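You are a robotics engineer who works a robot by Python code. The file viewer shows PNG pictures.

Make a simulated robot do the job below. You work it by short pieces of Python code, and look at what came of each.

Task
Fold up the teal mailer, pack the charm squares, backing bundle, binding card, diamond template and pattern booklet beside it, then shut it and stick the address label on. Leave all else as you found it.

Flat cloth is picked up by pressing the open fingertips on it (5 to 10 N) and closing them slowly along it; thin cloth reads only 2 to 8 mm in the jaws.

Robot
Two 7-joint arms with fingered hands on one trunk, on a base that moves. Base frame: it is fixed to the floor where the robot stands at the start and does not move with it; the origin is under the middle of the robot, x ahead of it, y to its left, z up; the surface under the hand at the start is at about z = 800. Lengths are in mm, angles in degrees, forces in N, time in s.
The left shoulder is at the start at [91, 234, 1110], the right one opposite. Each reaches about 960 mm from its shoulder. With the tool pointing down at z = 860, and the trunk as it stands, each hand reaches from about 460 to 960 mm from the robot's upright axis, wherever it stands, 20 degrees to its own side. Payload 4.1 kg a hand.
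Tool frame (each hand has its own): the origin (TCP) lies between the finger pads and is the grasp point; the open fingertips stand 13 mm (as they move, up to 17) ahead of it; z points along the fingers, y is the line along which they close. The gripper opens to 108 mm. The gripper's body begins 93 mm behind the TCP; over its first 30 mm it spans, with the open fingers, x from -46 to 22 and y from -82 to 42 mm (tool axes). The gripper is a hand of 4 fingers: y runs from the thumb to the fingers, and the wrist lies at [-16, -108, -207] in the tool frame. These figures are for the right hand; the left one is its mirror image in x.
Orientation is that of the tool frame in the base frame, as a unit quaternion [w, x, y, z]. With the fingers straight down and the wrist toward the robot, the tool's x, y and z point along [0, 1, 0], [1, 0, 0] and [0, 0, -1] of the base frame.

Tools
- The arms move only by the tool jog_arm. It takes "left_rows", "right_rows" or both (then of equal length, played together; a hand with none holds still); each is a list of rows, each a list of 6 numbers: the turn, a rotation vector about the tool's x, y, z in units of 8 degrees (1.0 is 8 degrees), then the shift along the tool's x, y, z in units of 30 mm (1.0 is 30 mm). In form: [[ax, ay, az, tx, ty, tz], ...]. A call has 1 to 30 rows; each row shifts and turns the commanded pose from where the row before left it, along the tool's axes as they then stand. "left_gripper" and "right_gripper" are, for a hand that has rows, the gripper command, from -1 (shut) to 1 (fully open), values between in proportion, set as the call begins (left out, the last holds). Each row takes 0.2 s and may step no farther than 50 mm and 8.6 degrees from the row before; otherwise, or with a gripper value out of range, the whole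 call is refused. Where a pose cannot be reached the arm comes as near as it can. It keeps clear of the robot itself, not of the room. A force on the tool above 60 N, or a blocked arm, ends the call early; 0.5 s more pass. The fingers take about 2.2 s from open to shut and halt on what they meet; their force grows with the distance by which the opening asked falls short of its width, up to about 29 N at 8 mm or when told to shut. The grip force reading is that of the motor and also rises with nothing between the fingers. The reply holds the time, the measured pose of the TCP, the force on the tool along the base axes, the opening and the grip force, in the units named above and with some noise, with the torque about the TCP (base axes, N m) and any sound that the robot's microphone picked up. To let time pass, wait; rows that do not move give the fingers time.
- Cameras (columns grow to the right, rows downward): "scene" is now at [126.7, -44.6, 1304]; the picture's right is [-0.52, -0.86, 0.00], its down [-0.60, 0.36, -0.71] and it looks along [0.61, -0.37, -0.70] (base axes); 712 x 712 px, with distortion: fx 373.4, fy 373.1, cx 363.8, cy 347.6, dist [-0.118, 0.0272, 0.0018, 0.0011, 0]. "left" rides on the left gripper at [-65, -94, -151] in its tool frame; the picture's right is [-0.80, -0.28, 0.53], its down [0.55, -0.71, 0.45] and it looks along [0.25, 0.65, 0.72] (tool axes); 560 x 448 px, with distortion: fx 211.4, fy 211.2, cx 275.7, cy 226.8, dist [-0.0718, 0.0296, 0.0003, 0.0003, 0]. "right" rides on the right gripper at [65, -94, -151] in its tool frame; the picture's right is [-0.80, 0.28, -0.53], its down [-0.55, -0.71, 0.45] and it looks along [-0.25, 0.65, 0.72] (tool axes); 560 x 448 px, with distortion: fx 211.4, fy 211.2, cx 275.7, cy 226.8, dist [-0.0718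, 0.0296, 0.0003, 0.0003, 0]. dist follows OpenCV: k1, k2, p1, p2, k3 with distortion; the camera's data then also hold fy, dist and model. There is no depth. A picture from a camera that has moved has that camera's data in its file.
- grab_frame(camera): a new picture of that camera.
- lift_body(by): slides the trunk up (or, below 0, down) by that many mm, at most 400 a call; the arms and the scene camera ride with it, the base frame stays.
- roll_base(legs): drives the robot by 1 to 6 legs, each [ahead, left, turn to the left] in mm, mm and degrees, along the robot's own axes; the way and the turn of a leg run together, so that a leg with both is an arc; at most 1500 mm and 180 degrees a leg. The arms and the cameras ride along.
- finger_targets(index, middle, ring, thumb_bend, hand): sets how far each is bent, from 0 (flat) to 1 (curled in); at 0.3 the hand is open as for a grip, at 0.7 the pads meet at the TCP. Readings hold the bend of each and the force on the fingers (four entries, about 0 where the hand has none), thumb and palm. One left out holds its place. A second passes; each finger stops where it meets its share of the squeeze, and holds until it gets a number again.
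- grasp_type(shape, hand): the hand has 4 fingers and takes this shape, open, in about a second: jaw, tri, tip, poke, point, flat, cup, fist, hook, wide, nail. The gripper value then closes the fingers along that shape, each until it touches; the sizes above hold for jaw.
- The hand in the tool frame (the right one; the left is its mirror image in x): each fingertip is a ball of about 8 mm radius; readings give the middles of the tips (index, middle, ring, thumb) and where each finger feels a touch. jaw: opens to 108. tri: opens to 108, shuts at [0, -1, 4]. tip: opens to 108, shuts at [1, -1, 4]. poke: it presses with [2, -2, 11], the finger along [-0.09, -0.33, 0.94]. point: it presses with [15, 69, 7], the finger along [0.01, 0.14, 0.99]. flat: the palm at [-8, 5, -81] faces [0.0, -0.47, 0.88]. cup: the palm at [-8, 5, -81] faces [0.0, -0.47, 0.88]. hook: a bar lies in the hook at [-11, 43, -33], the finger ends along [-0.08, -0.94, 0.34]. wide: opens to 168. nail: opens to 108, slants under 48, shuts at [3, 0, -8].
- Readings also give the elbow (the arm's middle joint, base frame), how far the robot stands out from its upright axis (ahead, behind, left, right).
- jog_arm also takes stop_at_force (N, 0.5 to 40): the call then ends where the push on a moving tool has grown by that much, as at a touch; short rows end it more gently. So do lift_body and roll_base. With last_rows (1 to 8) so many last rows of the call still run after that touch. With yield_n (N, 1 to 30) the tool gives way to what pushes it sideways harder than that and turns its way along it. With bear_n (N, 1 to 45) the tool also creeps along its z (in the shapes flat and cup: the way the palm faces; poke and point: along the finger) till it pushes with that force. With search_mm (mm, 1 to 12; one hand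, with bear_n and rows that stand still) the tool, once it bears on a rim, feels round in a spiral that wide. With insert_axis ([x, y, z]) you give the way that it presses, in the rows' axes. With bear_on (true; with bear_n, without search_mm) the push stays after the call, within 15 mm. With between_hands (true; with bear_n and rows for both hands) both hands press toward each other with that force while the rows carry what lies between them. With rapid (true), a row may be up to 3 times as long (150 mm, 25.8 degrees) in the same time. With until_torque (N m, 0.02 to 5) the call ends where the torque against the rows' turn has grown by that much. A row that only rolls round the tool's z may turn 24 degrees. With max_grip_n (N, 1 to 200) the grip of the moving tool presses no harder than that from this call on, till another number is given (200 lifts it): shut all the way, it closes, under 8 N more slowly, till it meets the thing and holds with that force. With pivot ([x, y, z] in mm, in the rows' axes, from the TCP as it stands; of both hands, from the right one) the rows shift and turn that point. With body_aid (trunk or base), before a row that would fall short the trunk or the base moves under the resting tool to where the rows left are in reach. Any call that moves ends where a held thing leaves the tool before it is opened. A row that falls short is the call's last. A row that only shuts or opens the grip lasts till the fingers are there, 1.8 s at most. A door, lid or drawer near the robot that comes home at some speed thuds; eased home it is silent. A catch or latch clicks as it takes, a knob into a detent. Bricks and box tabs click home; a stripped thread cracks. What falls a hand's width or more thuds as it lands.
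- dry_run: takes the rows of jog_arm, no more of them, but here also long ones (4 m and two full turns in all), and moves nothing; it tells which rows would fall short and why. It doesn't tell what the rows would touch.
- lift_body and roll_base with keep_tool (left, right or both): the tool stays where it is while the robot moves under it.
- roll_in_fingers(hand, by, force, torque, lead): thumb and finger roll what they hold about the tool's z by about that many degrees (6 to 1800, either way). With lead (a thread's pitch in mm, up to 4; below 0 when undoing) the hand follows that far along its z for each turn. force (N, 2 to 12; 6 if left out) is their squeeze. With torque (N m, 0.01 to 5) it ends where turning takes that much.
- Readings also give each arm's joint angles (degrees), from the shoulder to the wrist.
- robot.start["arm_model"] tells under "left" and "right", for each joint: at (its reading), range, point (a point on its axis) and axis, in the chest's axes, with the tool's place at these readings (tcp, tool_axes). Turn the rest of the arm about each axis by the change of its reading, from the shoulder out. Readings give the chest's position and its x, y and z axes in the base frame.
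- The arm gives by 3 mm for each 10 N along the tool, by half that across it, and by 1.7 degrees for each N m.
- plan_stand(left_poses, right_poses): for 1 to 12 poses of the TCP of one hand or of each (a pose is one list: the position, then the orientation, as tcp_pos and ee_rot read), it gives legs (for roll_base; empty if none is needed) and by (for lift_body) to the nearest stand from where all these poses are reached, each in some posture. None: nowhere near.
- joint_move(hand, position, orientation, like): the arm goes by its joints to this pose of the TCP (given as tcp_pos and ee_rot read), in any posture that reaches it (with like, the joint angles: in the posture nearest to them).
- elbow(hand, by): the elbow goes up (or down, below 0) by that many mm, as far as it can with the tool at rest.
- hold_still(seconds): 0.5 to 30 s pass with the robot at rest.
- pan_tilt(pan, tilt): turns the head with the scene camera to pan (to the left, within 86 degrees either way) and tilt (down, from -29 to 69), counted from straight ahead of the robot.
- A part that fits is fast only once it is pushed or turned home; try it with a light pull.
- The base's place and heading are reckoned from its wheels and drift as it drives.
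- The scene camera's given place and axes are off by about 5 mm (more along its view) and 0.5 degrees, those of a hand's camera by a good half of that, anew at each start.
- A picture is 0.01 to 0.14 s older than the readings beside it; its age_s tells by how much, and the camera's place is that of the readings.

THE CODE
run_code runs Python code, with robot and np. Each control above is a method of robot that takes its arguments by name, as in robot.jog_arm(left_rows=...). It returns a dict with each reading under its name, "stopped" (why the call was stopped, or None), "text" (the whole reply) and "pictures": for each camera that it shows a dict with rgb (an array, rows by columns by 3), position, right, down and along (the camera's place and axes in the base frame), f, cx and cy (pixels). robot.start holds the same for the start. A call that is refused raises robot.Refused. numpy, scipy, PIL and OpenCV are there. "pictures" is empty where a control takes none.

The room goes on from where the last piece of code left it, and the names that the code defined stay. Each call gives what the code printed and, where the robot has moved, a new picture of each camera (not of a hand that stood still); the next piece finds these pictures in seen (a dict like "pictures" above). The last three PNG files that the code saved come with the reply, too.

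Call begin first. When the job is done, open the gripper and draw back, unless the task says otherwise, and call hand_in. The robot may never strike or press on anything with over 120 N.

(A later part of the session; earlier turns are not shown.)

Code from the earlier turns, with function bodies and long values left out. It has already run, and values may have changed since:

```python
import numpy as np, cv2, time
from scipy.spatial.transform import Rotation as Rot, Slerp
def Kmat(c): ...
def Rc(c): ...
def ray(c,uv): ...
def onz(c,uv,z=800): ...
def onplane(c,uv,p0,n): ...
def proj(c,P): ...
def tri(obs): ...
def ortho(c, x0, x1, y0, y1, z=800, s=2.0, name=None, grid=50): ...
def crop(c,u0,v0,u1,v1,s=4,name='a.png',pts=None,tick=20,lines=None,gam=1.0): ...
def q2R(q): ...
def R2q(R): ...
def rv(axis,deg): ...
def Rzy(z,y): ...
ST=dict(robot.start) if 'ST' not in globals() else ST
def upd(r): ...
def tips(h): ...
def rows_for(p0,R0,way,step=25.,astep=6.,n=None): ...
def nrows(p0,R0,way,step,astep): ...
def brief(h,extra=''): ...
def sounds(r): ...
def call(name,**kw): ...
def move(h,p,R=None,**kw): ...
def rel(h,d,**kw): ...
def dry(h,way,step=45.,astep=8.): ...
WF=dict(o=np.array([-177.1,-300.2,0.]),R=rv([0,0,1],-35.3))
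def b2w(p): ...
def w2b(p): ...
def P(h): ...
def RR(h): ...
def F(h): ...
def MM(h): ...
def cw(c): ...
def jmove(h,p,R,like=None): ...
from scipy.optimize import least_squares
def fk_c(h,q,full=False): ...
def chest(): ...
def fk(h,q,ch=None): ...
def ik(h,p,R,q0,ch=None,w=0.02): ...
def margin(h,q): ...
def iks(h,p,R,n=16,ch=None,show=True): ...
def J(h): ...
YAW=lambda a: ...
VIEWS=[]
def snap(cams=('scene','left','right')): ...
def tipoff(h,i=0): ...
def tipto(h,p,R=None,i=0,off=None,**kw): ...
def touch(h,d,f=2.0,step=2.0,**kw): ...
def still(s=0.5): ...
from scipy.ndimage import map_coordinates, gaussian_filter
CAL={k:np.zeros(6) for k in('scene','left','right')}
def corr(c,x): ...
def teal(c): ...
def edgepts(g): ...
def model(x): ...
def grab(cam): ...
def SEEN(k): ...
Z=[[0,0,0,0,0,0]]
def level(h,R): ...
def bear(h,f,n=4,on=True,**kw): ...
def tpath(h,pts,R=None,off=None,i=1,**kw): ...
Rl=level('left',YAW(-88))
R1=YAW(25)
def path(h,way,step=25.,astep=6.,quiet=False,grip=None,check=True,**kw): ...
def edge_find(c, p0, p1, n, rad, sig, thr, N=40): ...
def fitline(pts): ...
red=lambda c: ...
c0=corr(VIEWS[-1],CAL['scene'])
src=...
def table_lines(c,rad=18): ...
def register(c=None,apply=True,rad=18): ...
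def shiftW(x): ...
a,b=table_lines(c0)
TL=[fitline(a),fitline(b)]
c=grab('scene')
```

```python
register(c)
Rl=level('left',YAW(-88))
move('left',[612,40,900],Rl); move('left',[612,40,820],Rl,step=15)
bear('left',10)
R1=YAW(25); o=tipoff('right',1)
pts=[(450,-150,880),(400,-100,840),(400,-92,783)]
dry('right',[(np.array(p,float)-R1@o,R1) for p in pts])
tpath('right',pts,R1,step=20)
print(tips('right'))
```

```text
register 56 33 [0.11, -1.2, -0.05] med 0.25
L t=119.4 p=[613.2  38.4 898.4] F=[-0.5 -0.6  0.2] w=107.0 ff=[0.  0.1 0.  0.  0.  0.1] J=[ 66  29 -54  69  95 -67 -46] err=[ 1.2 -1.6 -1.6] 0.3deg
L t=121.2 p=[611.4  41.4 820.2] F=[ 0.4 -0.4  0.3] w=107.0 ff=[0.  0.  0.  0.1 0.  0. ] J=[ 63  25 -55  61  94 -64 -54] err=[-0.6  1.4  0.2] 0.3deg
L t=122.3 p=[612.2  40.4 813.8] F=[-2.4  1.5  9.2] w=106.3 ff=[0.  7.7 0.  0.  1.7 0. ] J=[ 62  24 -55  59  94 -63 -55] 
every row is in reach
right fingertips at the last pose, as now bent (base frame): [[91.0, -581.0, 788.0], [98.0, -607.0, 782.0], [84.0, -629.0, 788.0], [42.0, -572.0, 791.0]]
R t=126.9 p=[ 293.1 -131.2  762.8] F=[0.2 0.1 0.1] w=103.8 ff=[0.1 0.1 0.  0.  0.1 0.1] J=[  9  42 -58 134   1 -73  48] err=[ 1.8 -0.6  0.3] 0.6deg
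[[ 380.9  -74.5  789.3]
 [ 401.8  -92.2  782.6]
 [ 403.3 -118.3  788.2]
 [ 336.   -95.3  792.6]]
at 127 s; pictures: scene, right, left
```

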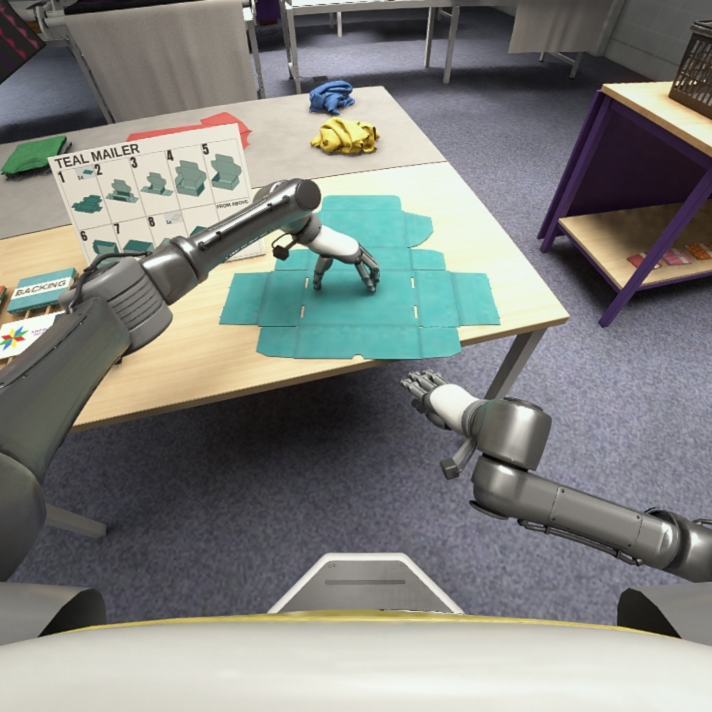

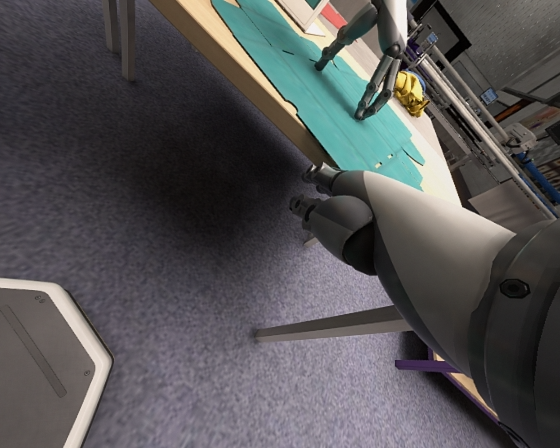

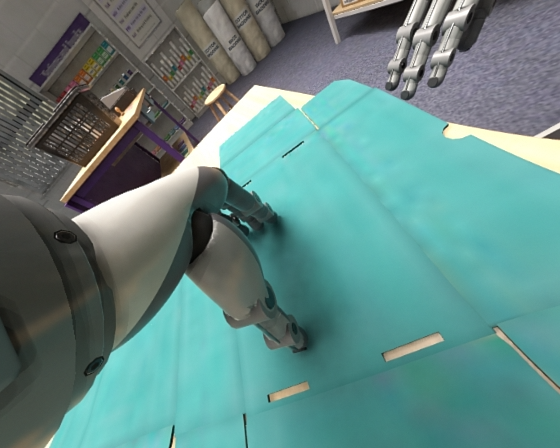

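```python
def ff(h): return np.array(ST[h+'_finger forces'])
for p in[(431,-85,782),(431,-85,797),(432,-85,812),(448,-82,830)]:
    tpath('right',[p],R1,step=6); print('   ',tips('right')[1],ST.get('right_touch'),ff('left'))
```

```text
R t=128.5 p=[ 321.2 -124.5  761.9] F=[-0.5 -0.5  0.1] w=103.8 ff=[0.  0.  1.6 0.1 0.  0.1] J=[ 12  41 -57 130   5 -72  47] err=[-1.  -0.8  0.4] 0.2deg
    [430.  -85.7 782.1] [None, None, [-35.7, 99.9, -39.6], None] [0.  8.7 0.  0.  1.8 0. ]
R t=129.6 p=[ 323.  -121.9  775.3] F=[-3.1 -1.6 -2.2] w=103.8 ff=[0.  0.  3.5 0.1 0.1 0. ] J=[ 13  42 -57 132   6 -73  48] err=[ 0.7  1.8 -1.2] 0.6deg
    [431.7 -83.8 796.6] [None, None, [-35.5, 100.3, -39.1], None] [0.  8.5 0.1 0.  1.6 0. ]
R t=130.7 p=[ 322.6 -126.1  789.9] F=[-1.7 -1.  -3.5] w=103.8 ff=[0.  0.  3.3 0.  0.  0. ] J=[ 14  42 -56 134   8 -77  48] err=[-0.7 -2.4 -1.6] 0.3deg
    [431.4 -87.3 809.8] [None, None, [-34.6, 102.6, -41.4], None] [0.  8.3 0.1 0.1 3.6 0. ]
R t=132.2 p=[ 337.9 -118.9  810.7] F=[-4.6 -1.8 -2.2] w=103.8 ff=[0.1 0.  4.8 0.1 0.1 0. ] J=[ 17  41 -55 135  10 -79  48] err=[-1.4  1.8  1.2] 0.3deg
    [448.9 -80.6 834.4] [None, None, [-36.8, 104.0, -44.6], None] [0.1 7.  0.  0.  3.7 0. ]
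at 132 s; pictures: scene, right
```

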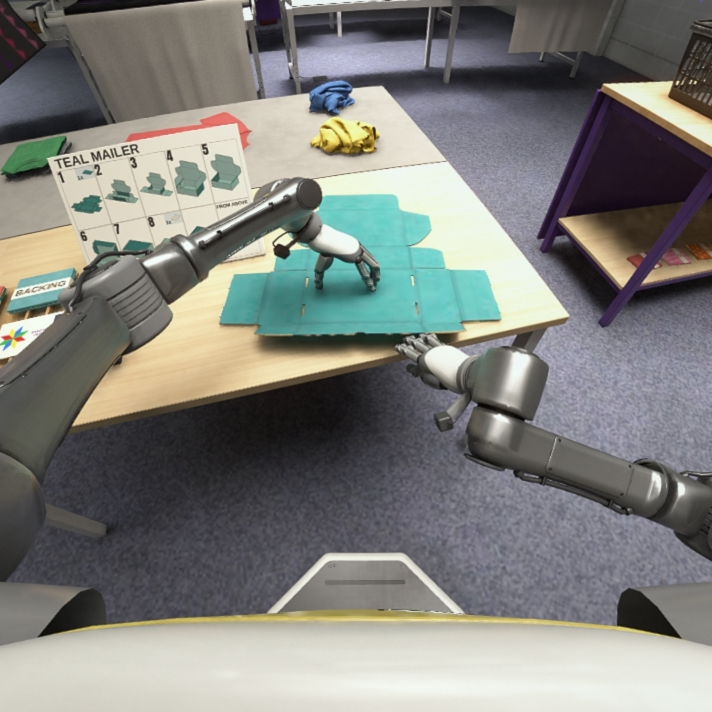

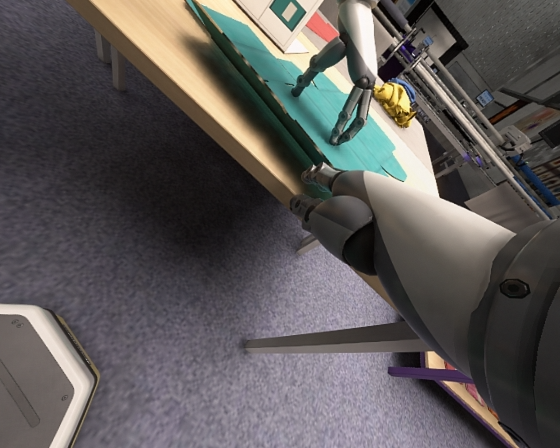

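```python
src=r'''
# blank model. local frame: origin base centre, u to the lid, v to the left, w up
HU,HV=84.,127.5
def panels(pose,A):
    # pose=(x,y,z,yaw,pitch,roll); A: dict of crease angles (deg). returns name -> (R,t,outline in flat coordinates)
    g=lambda k:A.get(k,0.)
    R0=rv([0,0,1],pose[3])@rv([0,1,0],pose[4] if len(pose)>4 else 0)@rv([1,0,0],pose[5] if len(pose)>5 else 0); t0=np.array(pose[:3],float)
    out={}
    def add(name,par,p,ax,ol):
        R,t=(R0,t0) if par is None else out[par][:2]
        if ax is not None:
            Ri=rv(ax,g(name)); p=np.array([p[0],p[1],0.]); t=t+R@(p-Ri@p); R=R@Ri
        out[name]=(R,t,np.array([(a,b,0.) for a,b in ol]))
    add('base',None,None,None,[(-HU,-HV),(HU,-HV),(HU,HV),(-HU,HV)])
    add('F','base',(-HU,0),[0,1,0],[(-HU,124),(-166,124),(-166,-124),(-HU,-124)])
    add('B','base',(HU,0),[0,-1,0],[(HU,124),(168,124),(168,-124),(HU,-124)])
    add('lid','B',(168,0),[0,-1,0],[(168,117),(332,117),(332,-117),(168,-117)])
    add('tuck','lid',(332,0),[0,-1,0],[(332,111),(392,111),(403,106),(407,95),(407,-95),(403,-106),(392,-111),(332,-111)])
    for s,n in((1,'L'),(-1,'R')):
        m=lambda L:[(a,s*b) for a,b in L]
        add('eF'+n,'F',(0,s*124),[s,0,0],m([(-86,124),(-87,204),(-148,204),(-160,180),(-164,124)]))
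        add('eB'+n,'B',(0,s*124),[s,0,0],m([(86,124),(87,204),(148,204),(160,180),(164,124)]))
        add('w'+n,'lid',(0,s*117),[s,0,0],m([(168,117),(176,138),(190,157),(213,176),(239,189.5),(298,189.5),(323,117)]))
        add('o'+n,'base',(0,s*HV),[s,0,0],m([(-HU,HV),(-HU,210.5),(HU,210.5),(HU,HV)]))
        add('s'+n,'o'+n,(0,s*210.5),[s,0,0],m([(-80,210.5),(-80,217),(80,217),(80,210.5)]))
        add('i'+n,'s'+n,(0,s*217),[s,0,0],m([(-80,217),(-78,298),(78,298),(80,217)]))
    return out
def outl(pose,A,only=None):
    L=[]
    for k,(R,t,o) in panels(pose,A).items():
        if only is None or k in only:
            q=o@R.T+t; L.append(np.vstack([q,q[:1]]))
    return L
def ppt(pose,A,name,u,v,w=0):
    R,t,_=panels(pose,A)[name]; return R@np.array([u,v,w],float)+t
'''
exec(src); open('/workdir/h8.py','w').write(src)
POSE=[593,9.5,802,-0.48]
cl=grab('left'); cs=grab('scene')
crop(cl,0,0,560,448,2.3,'a.png',lines=outl(POSE,{'F':35}),tick=50)
crop(cs,200,180,520,400,4,'b.png',lines=outl(POSE,{'F':35}))
```

```text
at 134 s; pictures: a.png, b.png
```

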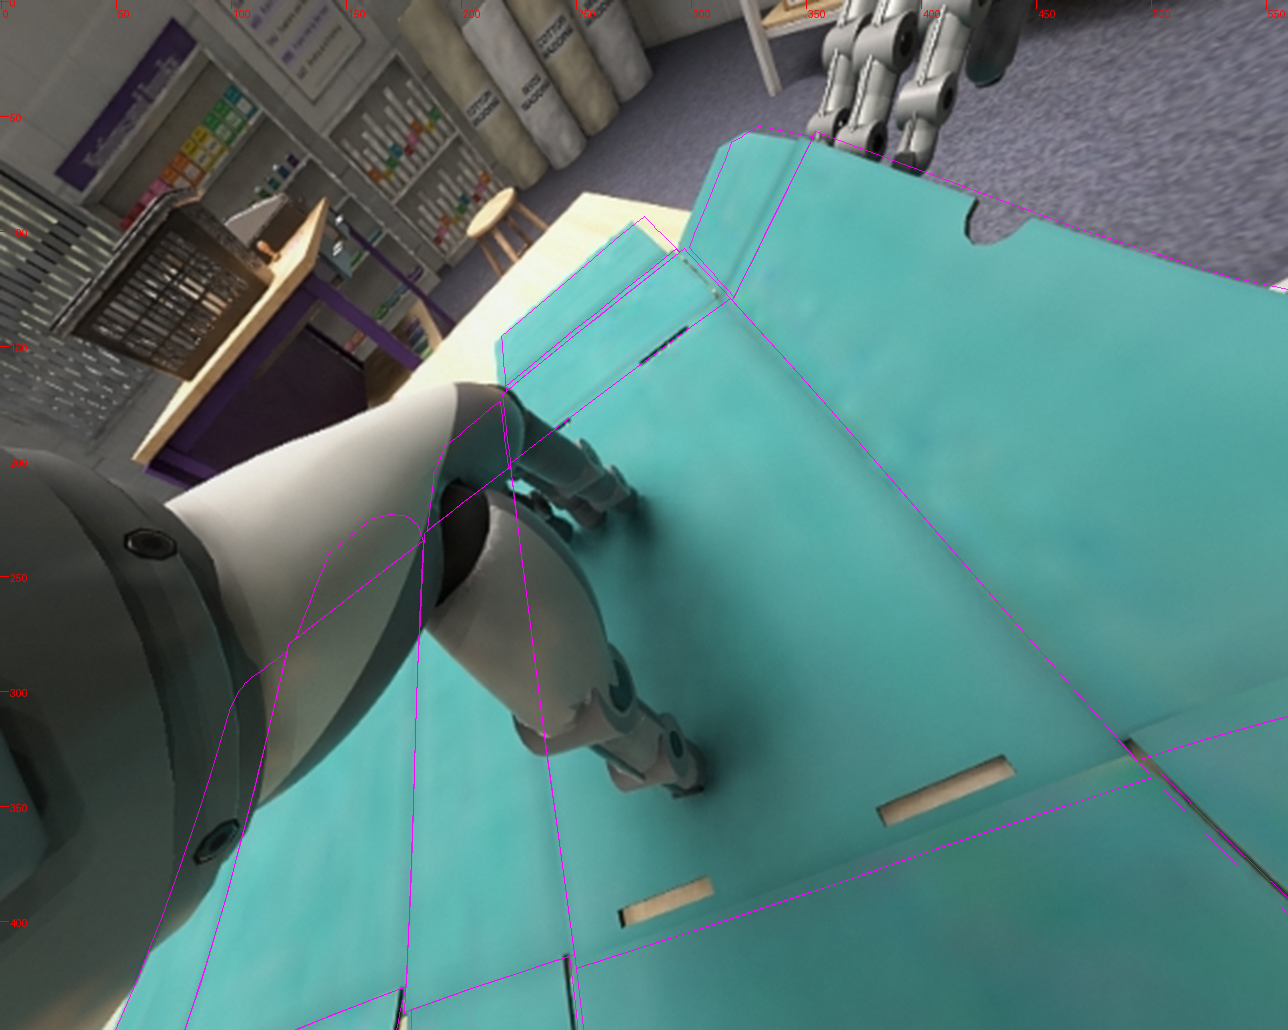

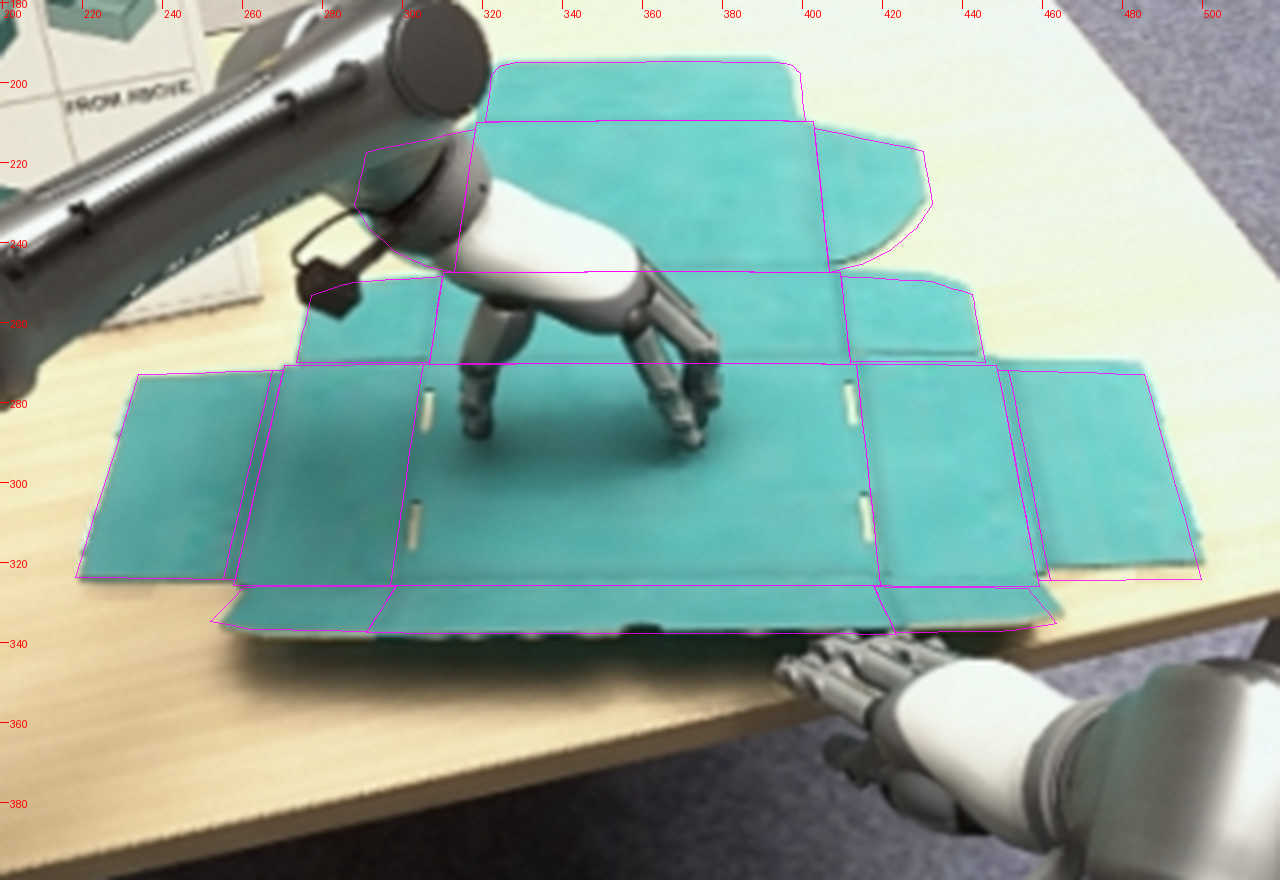

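```python
for p in[(441,-82,826),(434,-82,818),(427,-82,810),(415,-82,800)]:
    tpath('right',[p],R1,step=6); print('   ',tips('right')[1],ST.get('right_touch'),ff('left'))
cl=grab('left'); cs=grab('scene')
POSE=[595.5,9,802,0.8]
crop(cl,0,0,560,448,2.3,'a.png',lines=outl(POSE,{'F':15}),tick=50)
crop(cs,200,180,520,400,4,'b.png',lines=outl(POSE,{'F':15}))
```

```text
R t=137.1 p=[ 330.6 -121.3  801.2] F=[-2.3 -0.7 -1.7] w=103.8 ff=[0.1 0.  2.1 0.  0.  0. ] J=[ 16  42 -56 135   9 -78  48] err=[ 0.5 -0.8 -1. ] 0.5deg
    [438.6 -82.5 822.8] [None, None, [-36.2, 104.8, -36.8], None] [0.  6.7 0.1 0.  2.6 0. ]
R t=138.1 p=[ 325.8 -120.6  798.6] F=[-1.  -0.7  0. ] w=103.8 ff=[0.  0.1 0.6 0.1 0.  0. ] J=[ 15  41 -56 135   8 -78  48] err=[-0.   0.2  1.5] 0.4deg
    [434.1 -81.7 818.7] [None, None, [-38.3, 106.1, -36.9], None] [0.  6.6 0.  0.1 2.7 0.1]
R t=139.0 p=[ 319.9 -121.1  788.1] F=[ 0.2 -1.1  0.6] w=103.8 ff=[0.1 0.1 0.  0.1 0.  0. ] J=[ 14  41 -57 134   6 -77  48] err=[ 1.  -0.4 -1. ] 0.3deg
    [427.9 -82.1 809.2] [None, None, [-38.3, 106.1, -36.9], None] [0.1 6.8 0.1 0.  3.1 0. ]
R t=140.2 p=[ 306.8 -121.   779.3] F=[ 0.8 -0.9  0.3] w=103.8 ff=[0.  0.  0.1 0.  0.  0.1] J=[ 12  41 -58 134   4 -76  48] err=[-0.1 -0.2  0.2] 0.3deg
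    [414.8 -82.  800.4] [None, None, [-38.3, 106.1, -36.9], None] [0.1 6.4 0.  0.  3.1 0. ]
at 140 s; pictures: scene, right, a.png, b.png
```

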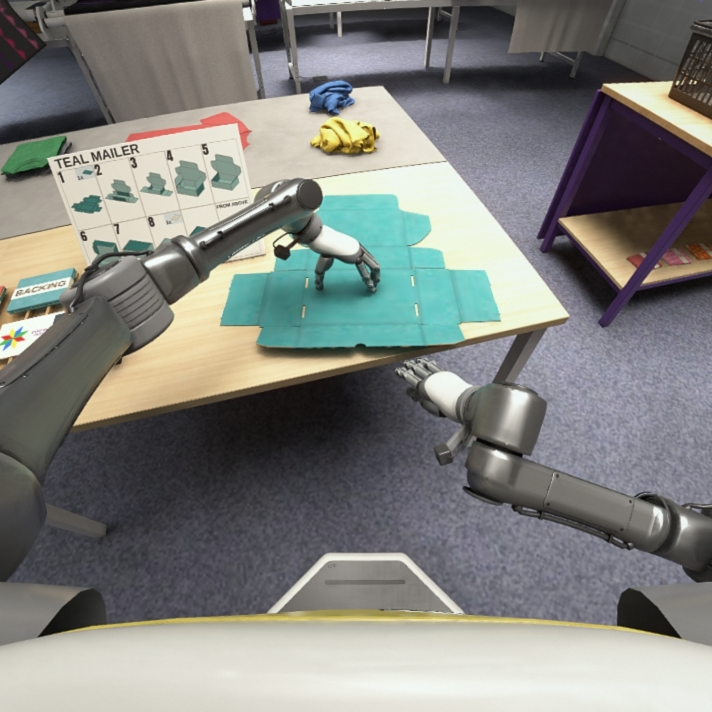

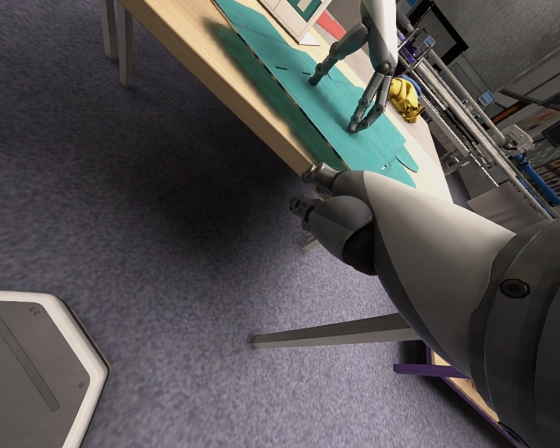

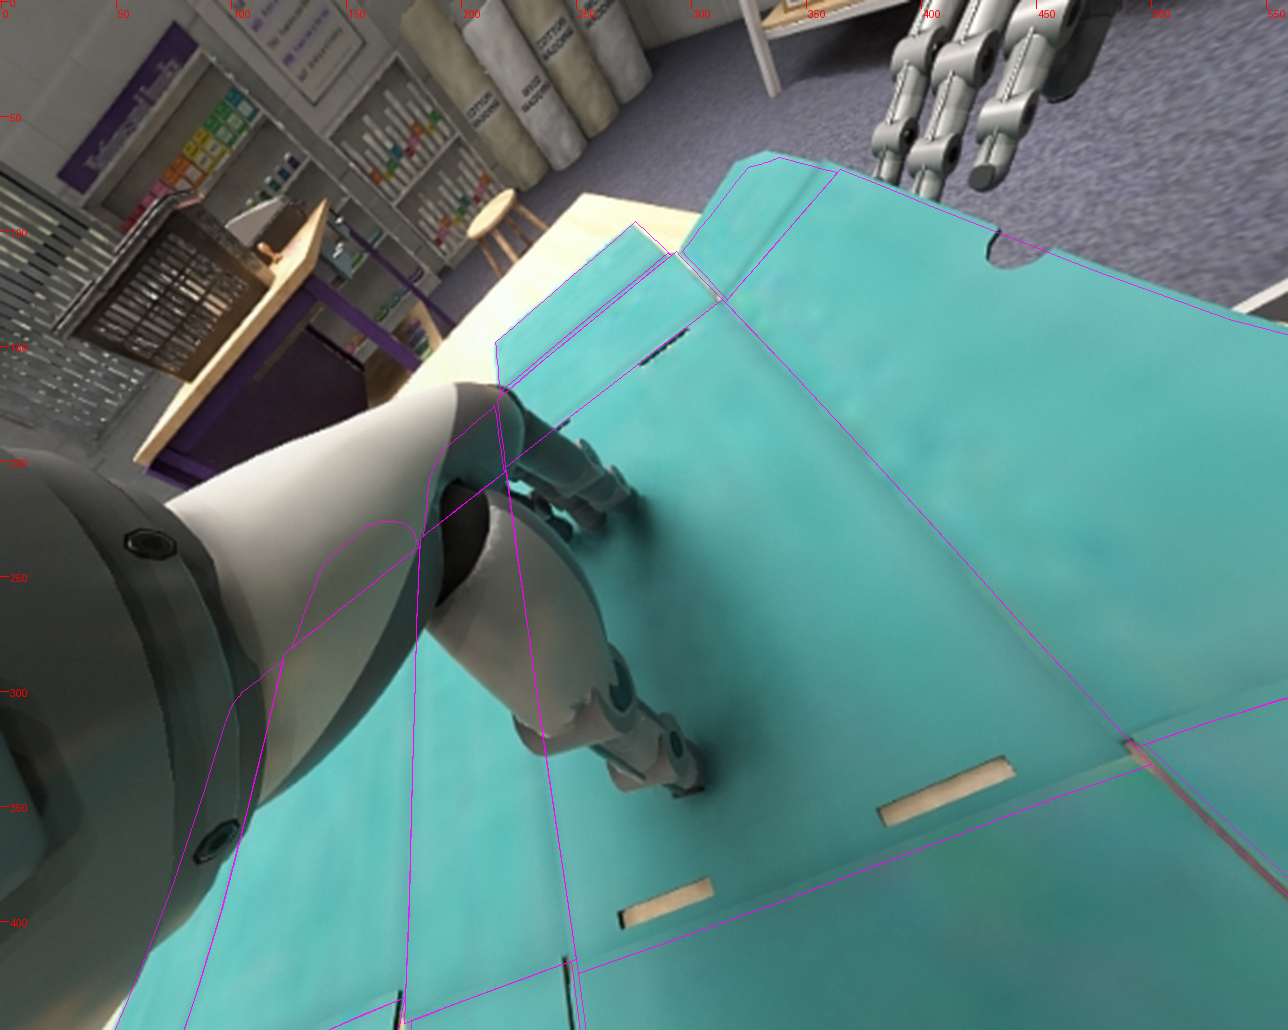

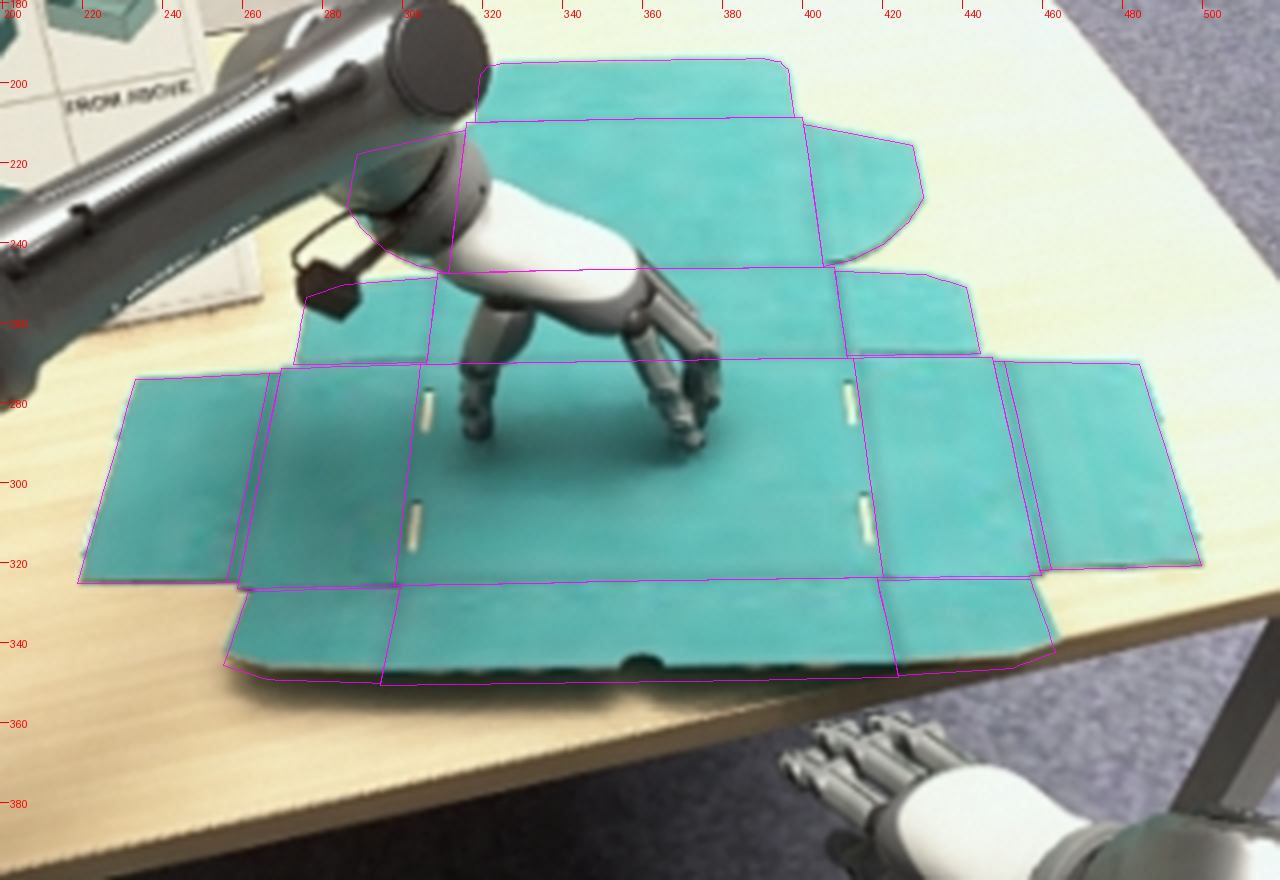

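```python
rel('left',[0,0,18],step=8)
Rl=level('left',YAW(-88))@rv([1,0,0],0.5)
move('left',[590,25,820],Rl,step=10); print(tips('left'))
bear('left',16)
def arcF(th,r=64,v=-25,off=9.5):
    t=np.radians(th); return ppt(POSE,{},'base',-HU-r*np.cos(t)-off*np.sin(t),v,r*np.sin(t)-off*np.cos(t)-1)
R1=YAW(20)
tpath('right',[(410,-15,816),(432,-15,816)],R1,step=10)
for th in(35,50,65,80,95,108):
    tpath('right',[arcF(th)],R1,step=6,quiet=True); print(th,tips('right')[1],F('right'),ff('right'),ff('left'))
```

```text
L t=143.3 p=[611.8  42.2 826.7] F=[-0.1 -0.1 -0.5] w=105.3 ff=[0.  0.  0.1 0.1 0.  0.1] J=[ 63  25 -55  61  93 -64 -53] err=[-0.8  2.2 -3.9] 0.0deg
L t=144.4 p=[588.9  25.1 820.7] F=[ 0.6 -1.   0.1] w=105.4 ff=[0.1 0.  0.1 0.  0.  0.1] J=[ 61  26 -57  69  90 -62 -47] err=[-1.1  0.1  0.7] 0.2deg
[[582.9 -35.1 816.7]
 [601.2 -35.9 817.2]
 [618.8 -36.3 821.3]
 [592.8  86.1 818.3]]
L t=145.7 p=[589.2  24.7 813.2] F=[-1.6  2.8 13.8] w=104.9 ff=[ 0.1 11.9  0.   0.   2.1  0. ] J=[ 60  26 -56  67  90 -61 -49] 
R t=149.2 p=[319.3 -46.2 794.9] F=[-0.8  0.1 -0.5] w=103.8 ff=[0.  0.  0.  0.  0.1 0.1] J=[ 17  28 -61 130  -1 -88  53] err=[-1.6 -2.  -0.2] 0.5deg
35 [452.5 -18.5 831.5] [-4.1  0.1  0.5] [0.  0.4 4.2 0.1 0.1 0. ] [ 0.  11.7  0.1  0.   3.   0.1]
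50 [462.3 -17.  843.7] [-4.5 -0.5 -0.6] [0.  0.  3.7 0.  0.  0. ] [ 0.1 12.9  0.   0.   3.7  0. ]
65 [477.9 -18.9 850.2] [-3.7  1.1 -3.8] [0.  0.  4.7 0.  0.  0. ] [ 0.1 12.2  0.   0.   3.9  0. ]
80 [491.7 -16.6 861.5] [-3.6 -0.3 -2. ] [0.  0.3 3.5 0.  0.  0. ] [ 0.  12.7  0.   0.   3.   0.1]
95 [507.3 -17.2 867.5] [-3.4  0.3 -0.8] [0.1 1.5 2.2 0.1 0.  0. ] [ 0.1 14.6  0.   0.   2.1  0. ]
108 [522.2 -15.3 865. ] [-4.3  0.5  0.5] [0.1 3.  0.  0.  0.1 0. ] [ 0.  12.5  0.1  0.   3.7  0. ]
at 157 s; pictures: scene, right, left
```

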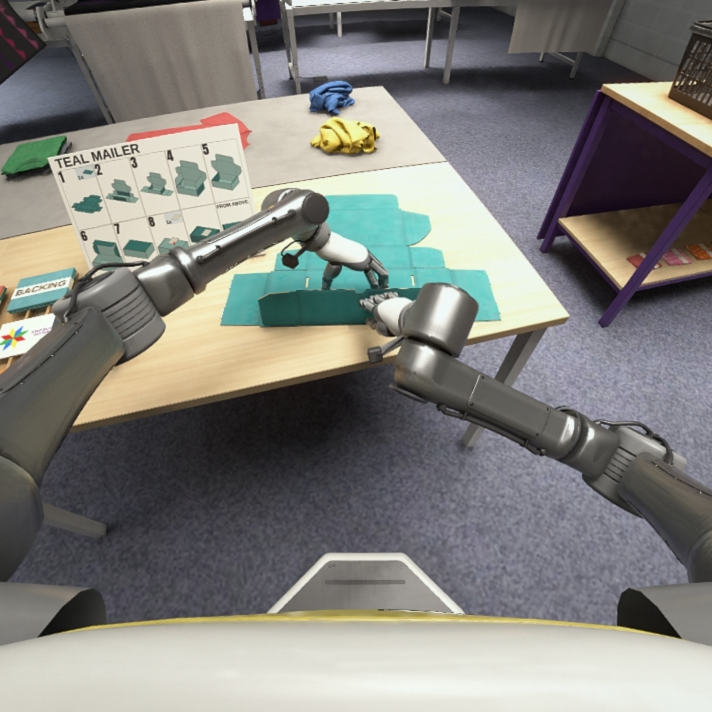

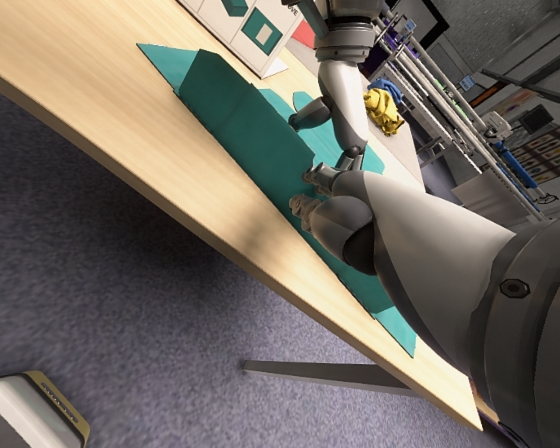

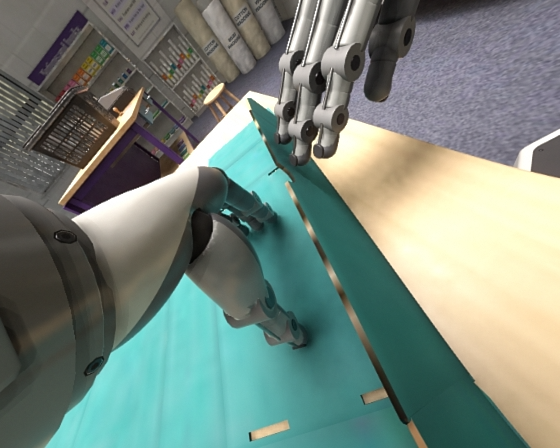

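```python
tpath('right',[(480,-20,870),(450,-60,900)],R1,step=10)
still(1.0)
cl=grab('left'); cs=grab('scene'); cr=grab('right')
crop(cl,0,0,560,448,2.3,'a.png',lines=outl(POSE,{'F':90})+outl(POSE,{'F':80},['F']),tick=50)
crop(cs,200,180,520,400,4,'b.png',lines=outl(POSE,{'F':90}))
```

```text
R t=159.7 p=[340.2 -89.6 879.9] F=[-0.3 -0.6 -0.5] w=103.8 ff=[0.  0.  0.  0.1 0.  0. ] J=[ 23  32 -51 140  12 -98  51] err=[ 0.1 -0.  -1.5] 0.2deg
at 161 s; pictures: scene, right, a.png, b.png
```

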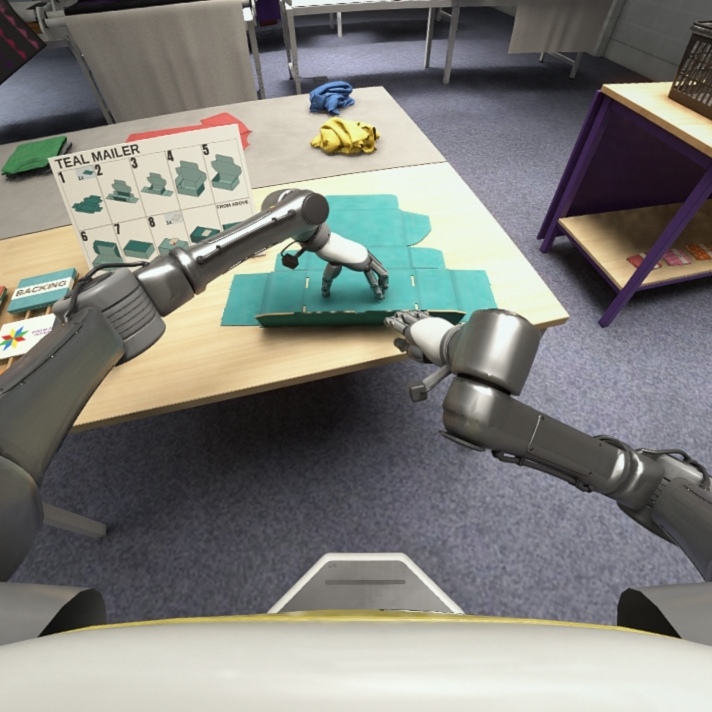

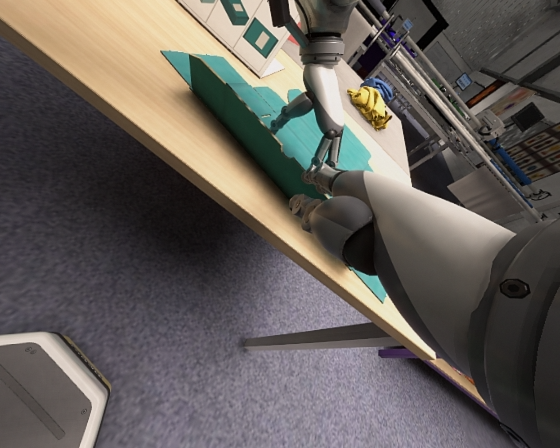

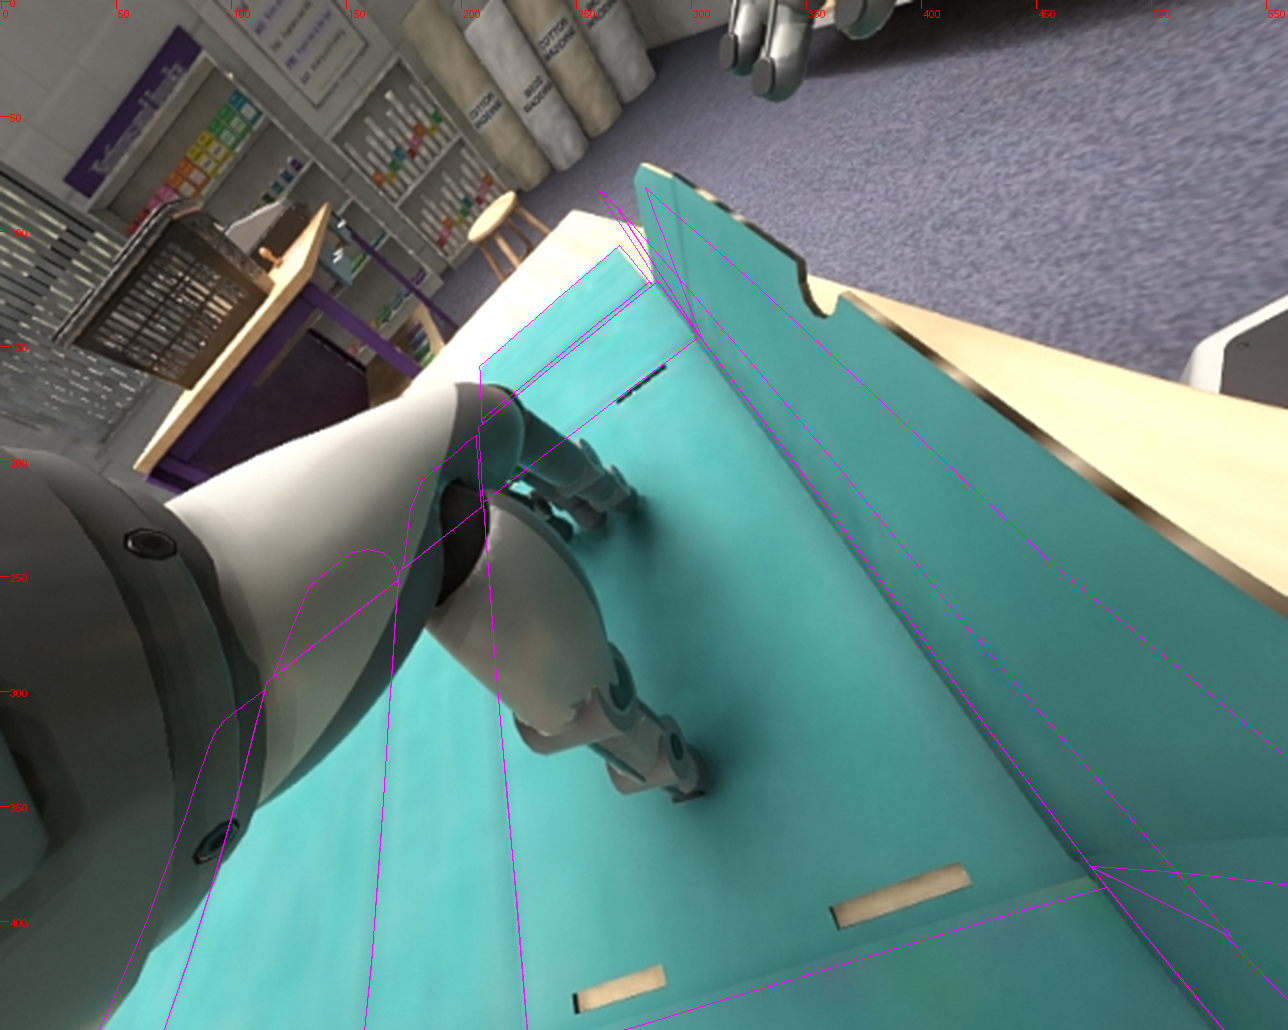

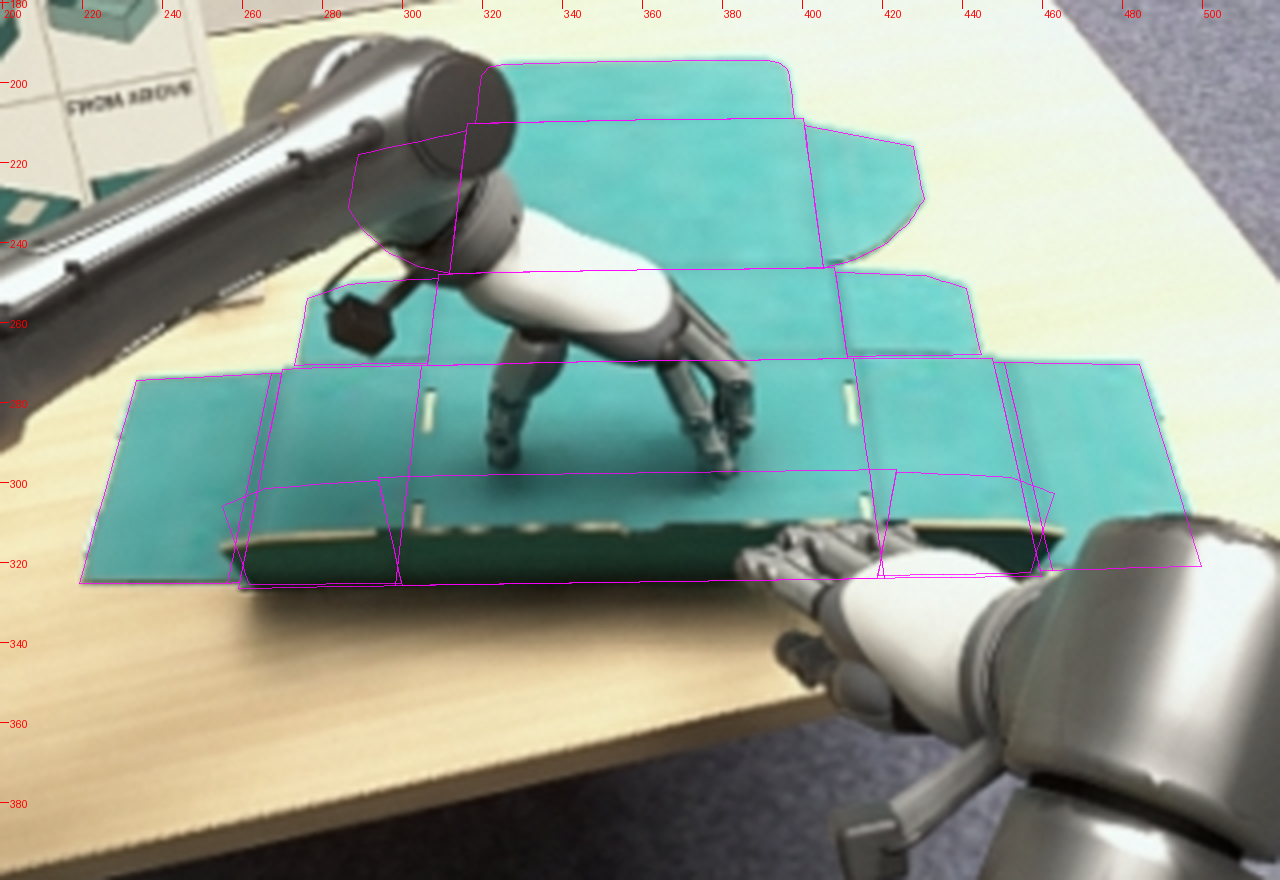

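```python
src=r'''
def solveA(obs,pose,A,keys,posefree=()):
    # obs: (cam, panel, (u,v), pixel)
    def mk(x):
        B=dict(A); B.update(dict(zip(keys,x[:len(keys)]))); p=list(pose)+[0]*(6-len(pose))
        for j,i in enumerate(posefree): p[i]=x[len(keys)+j]
        return p,B
    def res(x):
        p,B=mk(x); PP=panels(p,B)
        return np.concatenate([proj(c,PP[n][0]@np.array([uv[0],uv[1],0.])+PP[n][1])-px for c,n,uv,px in obs])
    p6=list(pose)+[0]*(6-len(pose))
    s=least_squares(res,[A.get(k,0) for k in keys]+[p6[i] for i in posefree]); p,B=mk(s.x)
    print({k:round(float(B[k]),1) for k in keys},np.round(p,1),'res',np.round(s.fun,1)); return p,B
'''
exec(src); open('/workdir/h8.py','a').write(src)
solveA([(cs,'F',(-166,0),(360,310.5))],POSE,{'F':70},['F'])
rel('left',[0,0,18],step=8)
move('left',[625,25,820],Rl,step=10)
bear('left',16)
tpath('right',[arcF(55,62)],R1,step=15,quiet=True)
for th in(80,100,115,130,141):
    tpath('right',[arcF(th,62)],R1,step=6,quiet=True); print(th,tips('right')[1],F('right'),ff('right'),ff('left'))
for k in range(3):
    still(1.0); print(F('right'),ff('right'))
cl=grab('left'); cs=grab('scene')
crop(cl,0,0,560,448,2,'a.png',lines=outl(POSE,{'F':140},['F']),tick=50)
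tpath('right',[arcF(115,66),arcF(90,66),arcF(65,70),(420,-90,900)],R1,step=10)
still(1.0)
cl=grab('left'); cs=grab('scene')
crop(cs,200,180,520,400,4,'b.png',lines=outl(POSE,{'F':90}))
```

```text
{'F': 69.8} [595.5   9.  802.    0.8   0.    0. ] res [-1.  0.]
L t=161.8 p=[590.4  24.2 823.1] F=[-0.5  0.2  0.5] w=105.9 ff=[0.  0.1 0.  0.  0.  0. ] J=[ 61  26 -56  69  90 -62 -47] err=[ 0.2  0.6 -8.7] 0.0deg
L t=163.6 p=[623.7  24.4 820. ] F=[ 0.9 -0.  -0.1] w=105.8 ff=[0.1 0.1 0.1 0.  0.  0.1] J=[ 65  20 -54  54  92 -65 -56] err=[-1.3 -0.6  0. ] 0.4deg
L t=164.8 p=[625.   23.9 812.8] F=[-2.4  3.1 15.4] w=106.4 ff=[ 0.2 13.3  0.   0.   1.6  0. ] J=[ 64  20 -53  51  93 -64 -58] 
80 [488.9 -16.4 860.7] [-0.4  0.9 -0.2] [0.  0.7 0.6 0.  0.1 0. ] [ 0.  14.   0.1  0.   1.6  0.1]
100 [512.7 -17.7 862.3] [-2.6  0.1 -0.5] [0.  2.5 0.2 0.  0.1 0. ] [ 0.  14.3  0.1  0.1  1.   0. ]
115 [529.5 -19.7 862.7] [-3.2 -0.4 -0.1] [0.  3.3 0.  0.  0.  0. ] [ 0.  13.9  0.   0.1  2.   0. ]
130 [546.6 -15.7 856.7] [-4.1 -1.9  1.6] [0.1 4.1 0.  0.1 0.  0.1] [ 0.  13.4  0.   0.   2.   0. ]
141 [554.1 -17.1 850.8] [-5.3 -1.4  4.4] [0.  6.7 0.  0.  0.  0.1] [ 0.  13.9  0.1  0.   1.7  0. ]
[-4.4 -2.1  4. ] [0.  6.2 0.  0.  0.  0.1]
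[-4.9 -0.   4.1] [0.1 5.7 0.  0.  0.  0.1]
[-3.1  0.2  4.8] [0.  5.6 0.1 0.  0.  0. ]
R t=179.7 p=[ 309.5 -116.9  880.1] F=[ 0.3 -0.6 -0.1] w=103.8 ff=[0.1 0.1 0.1 0.1 0.1 0.1] J=[   9   19  -38  144    6 -105   30] err=[1.4 2.2 0.5] 1.2deg
at 181 s; pictures: scene, right, left, a.png, b.png
```

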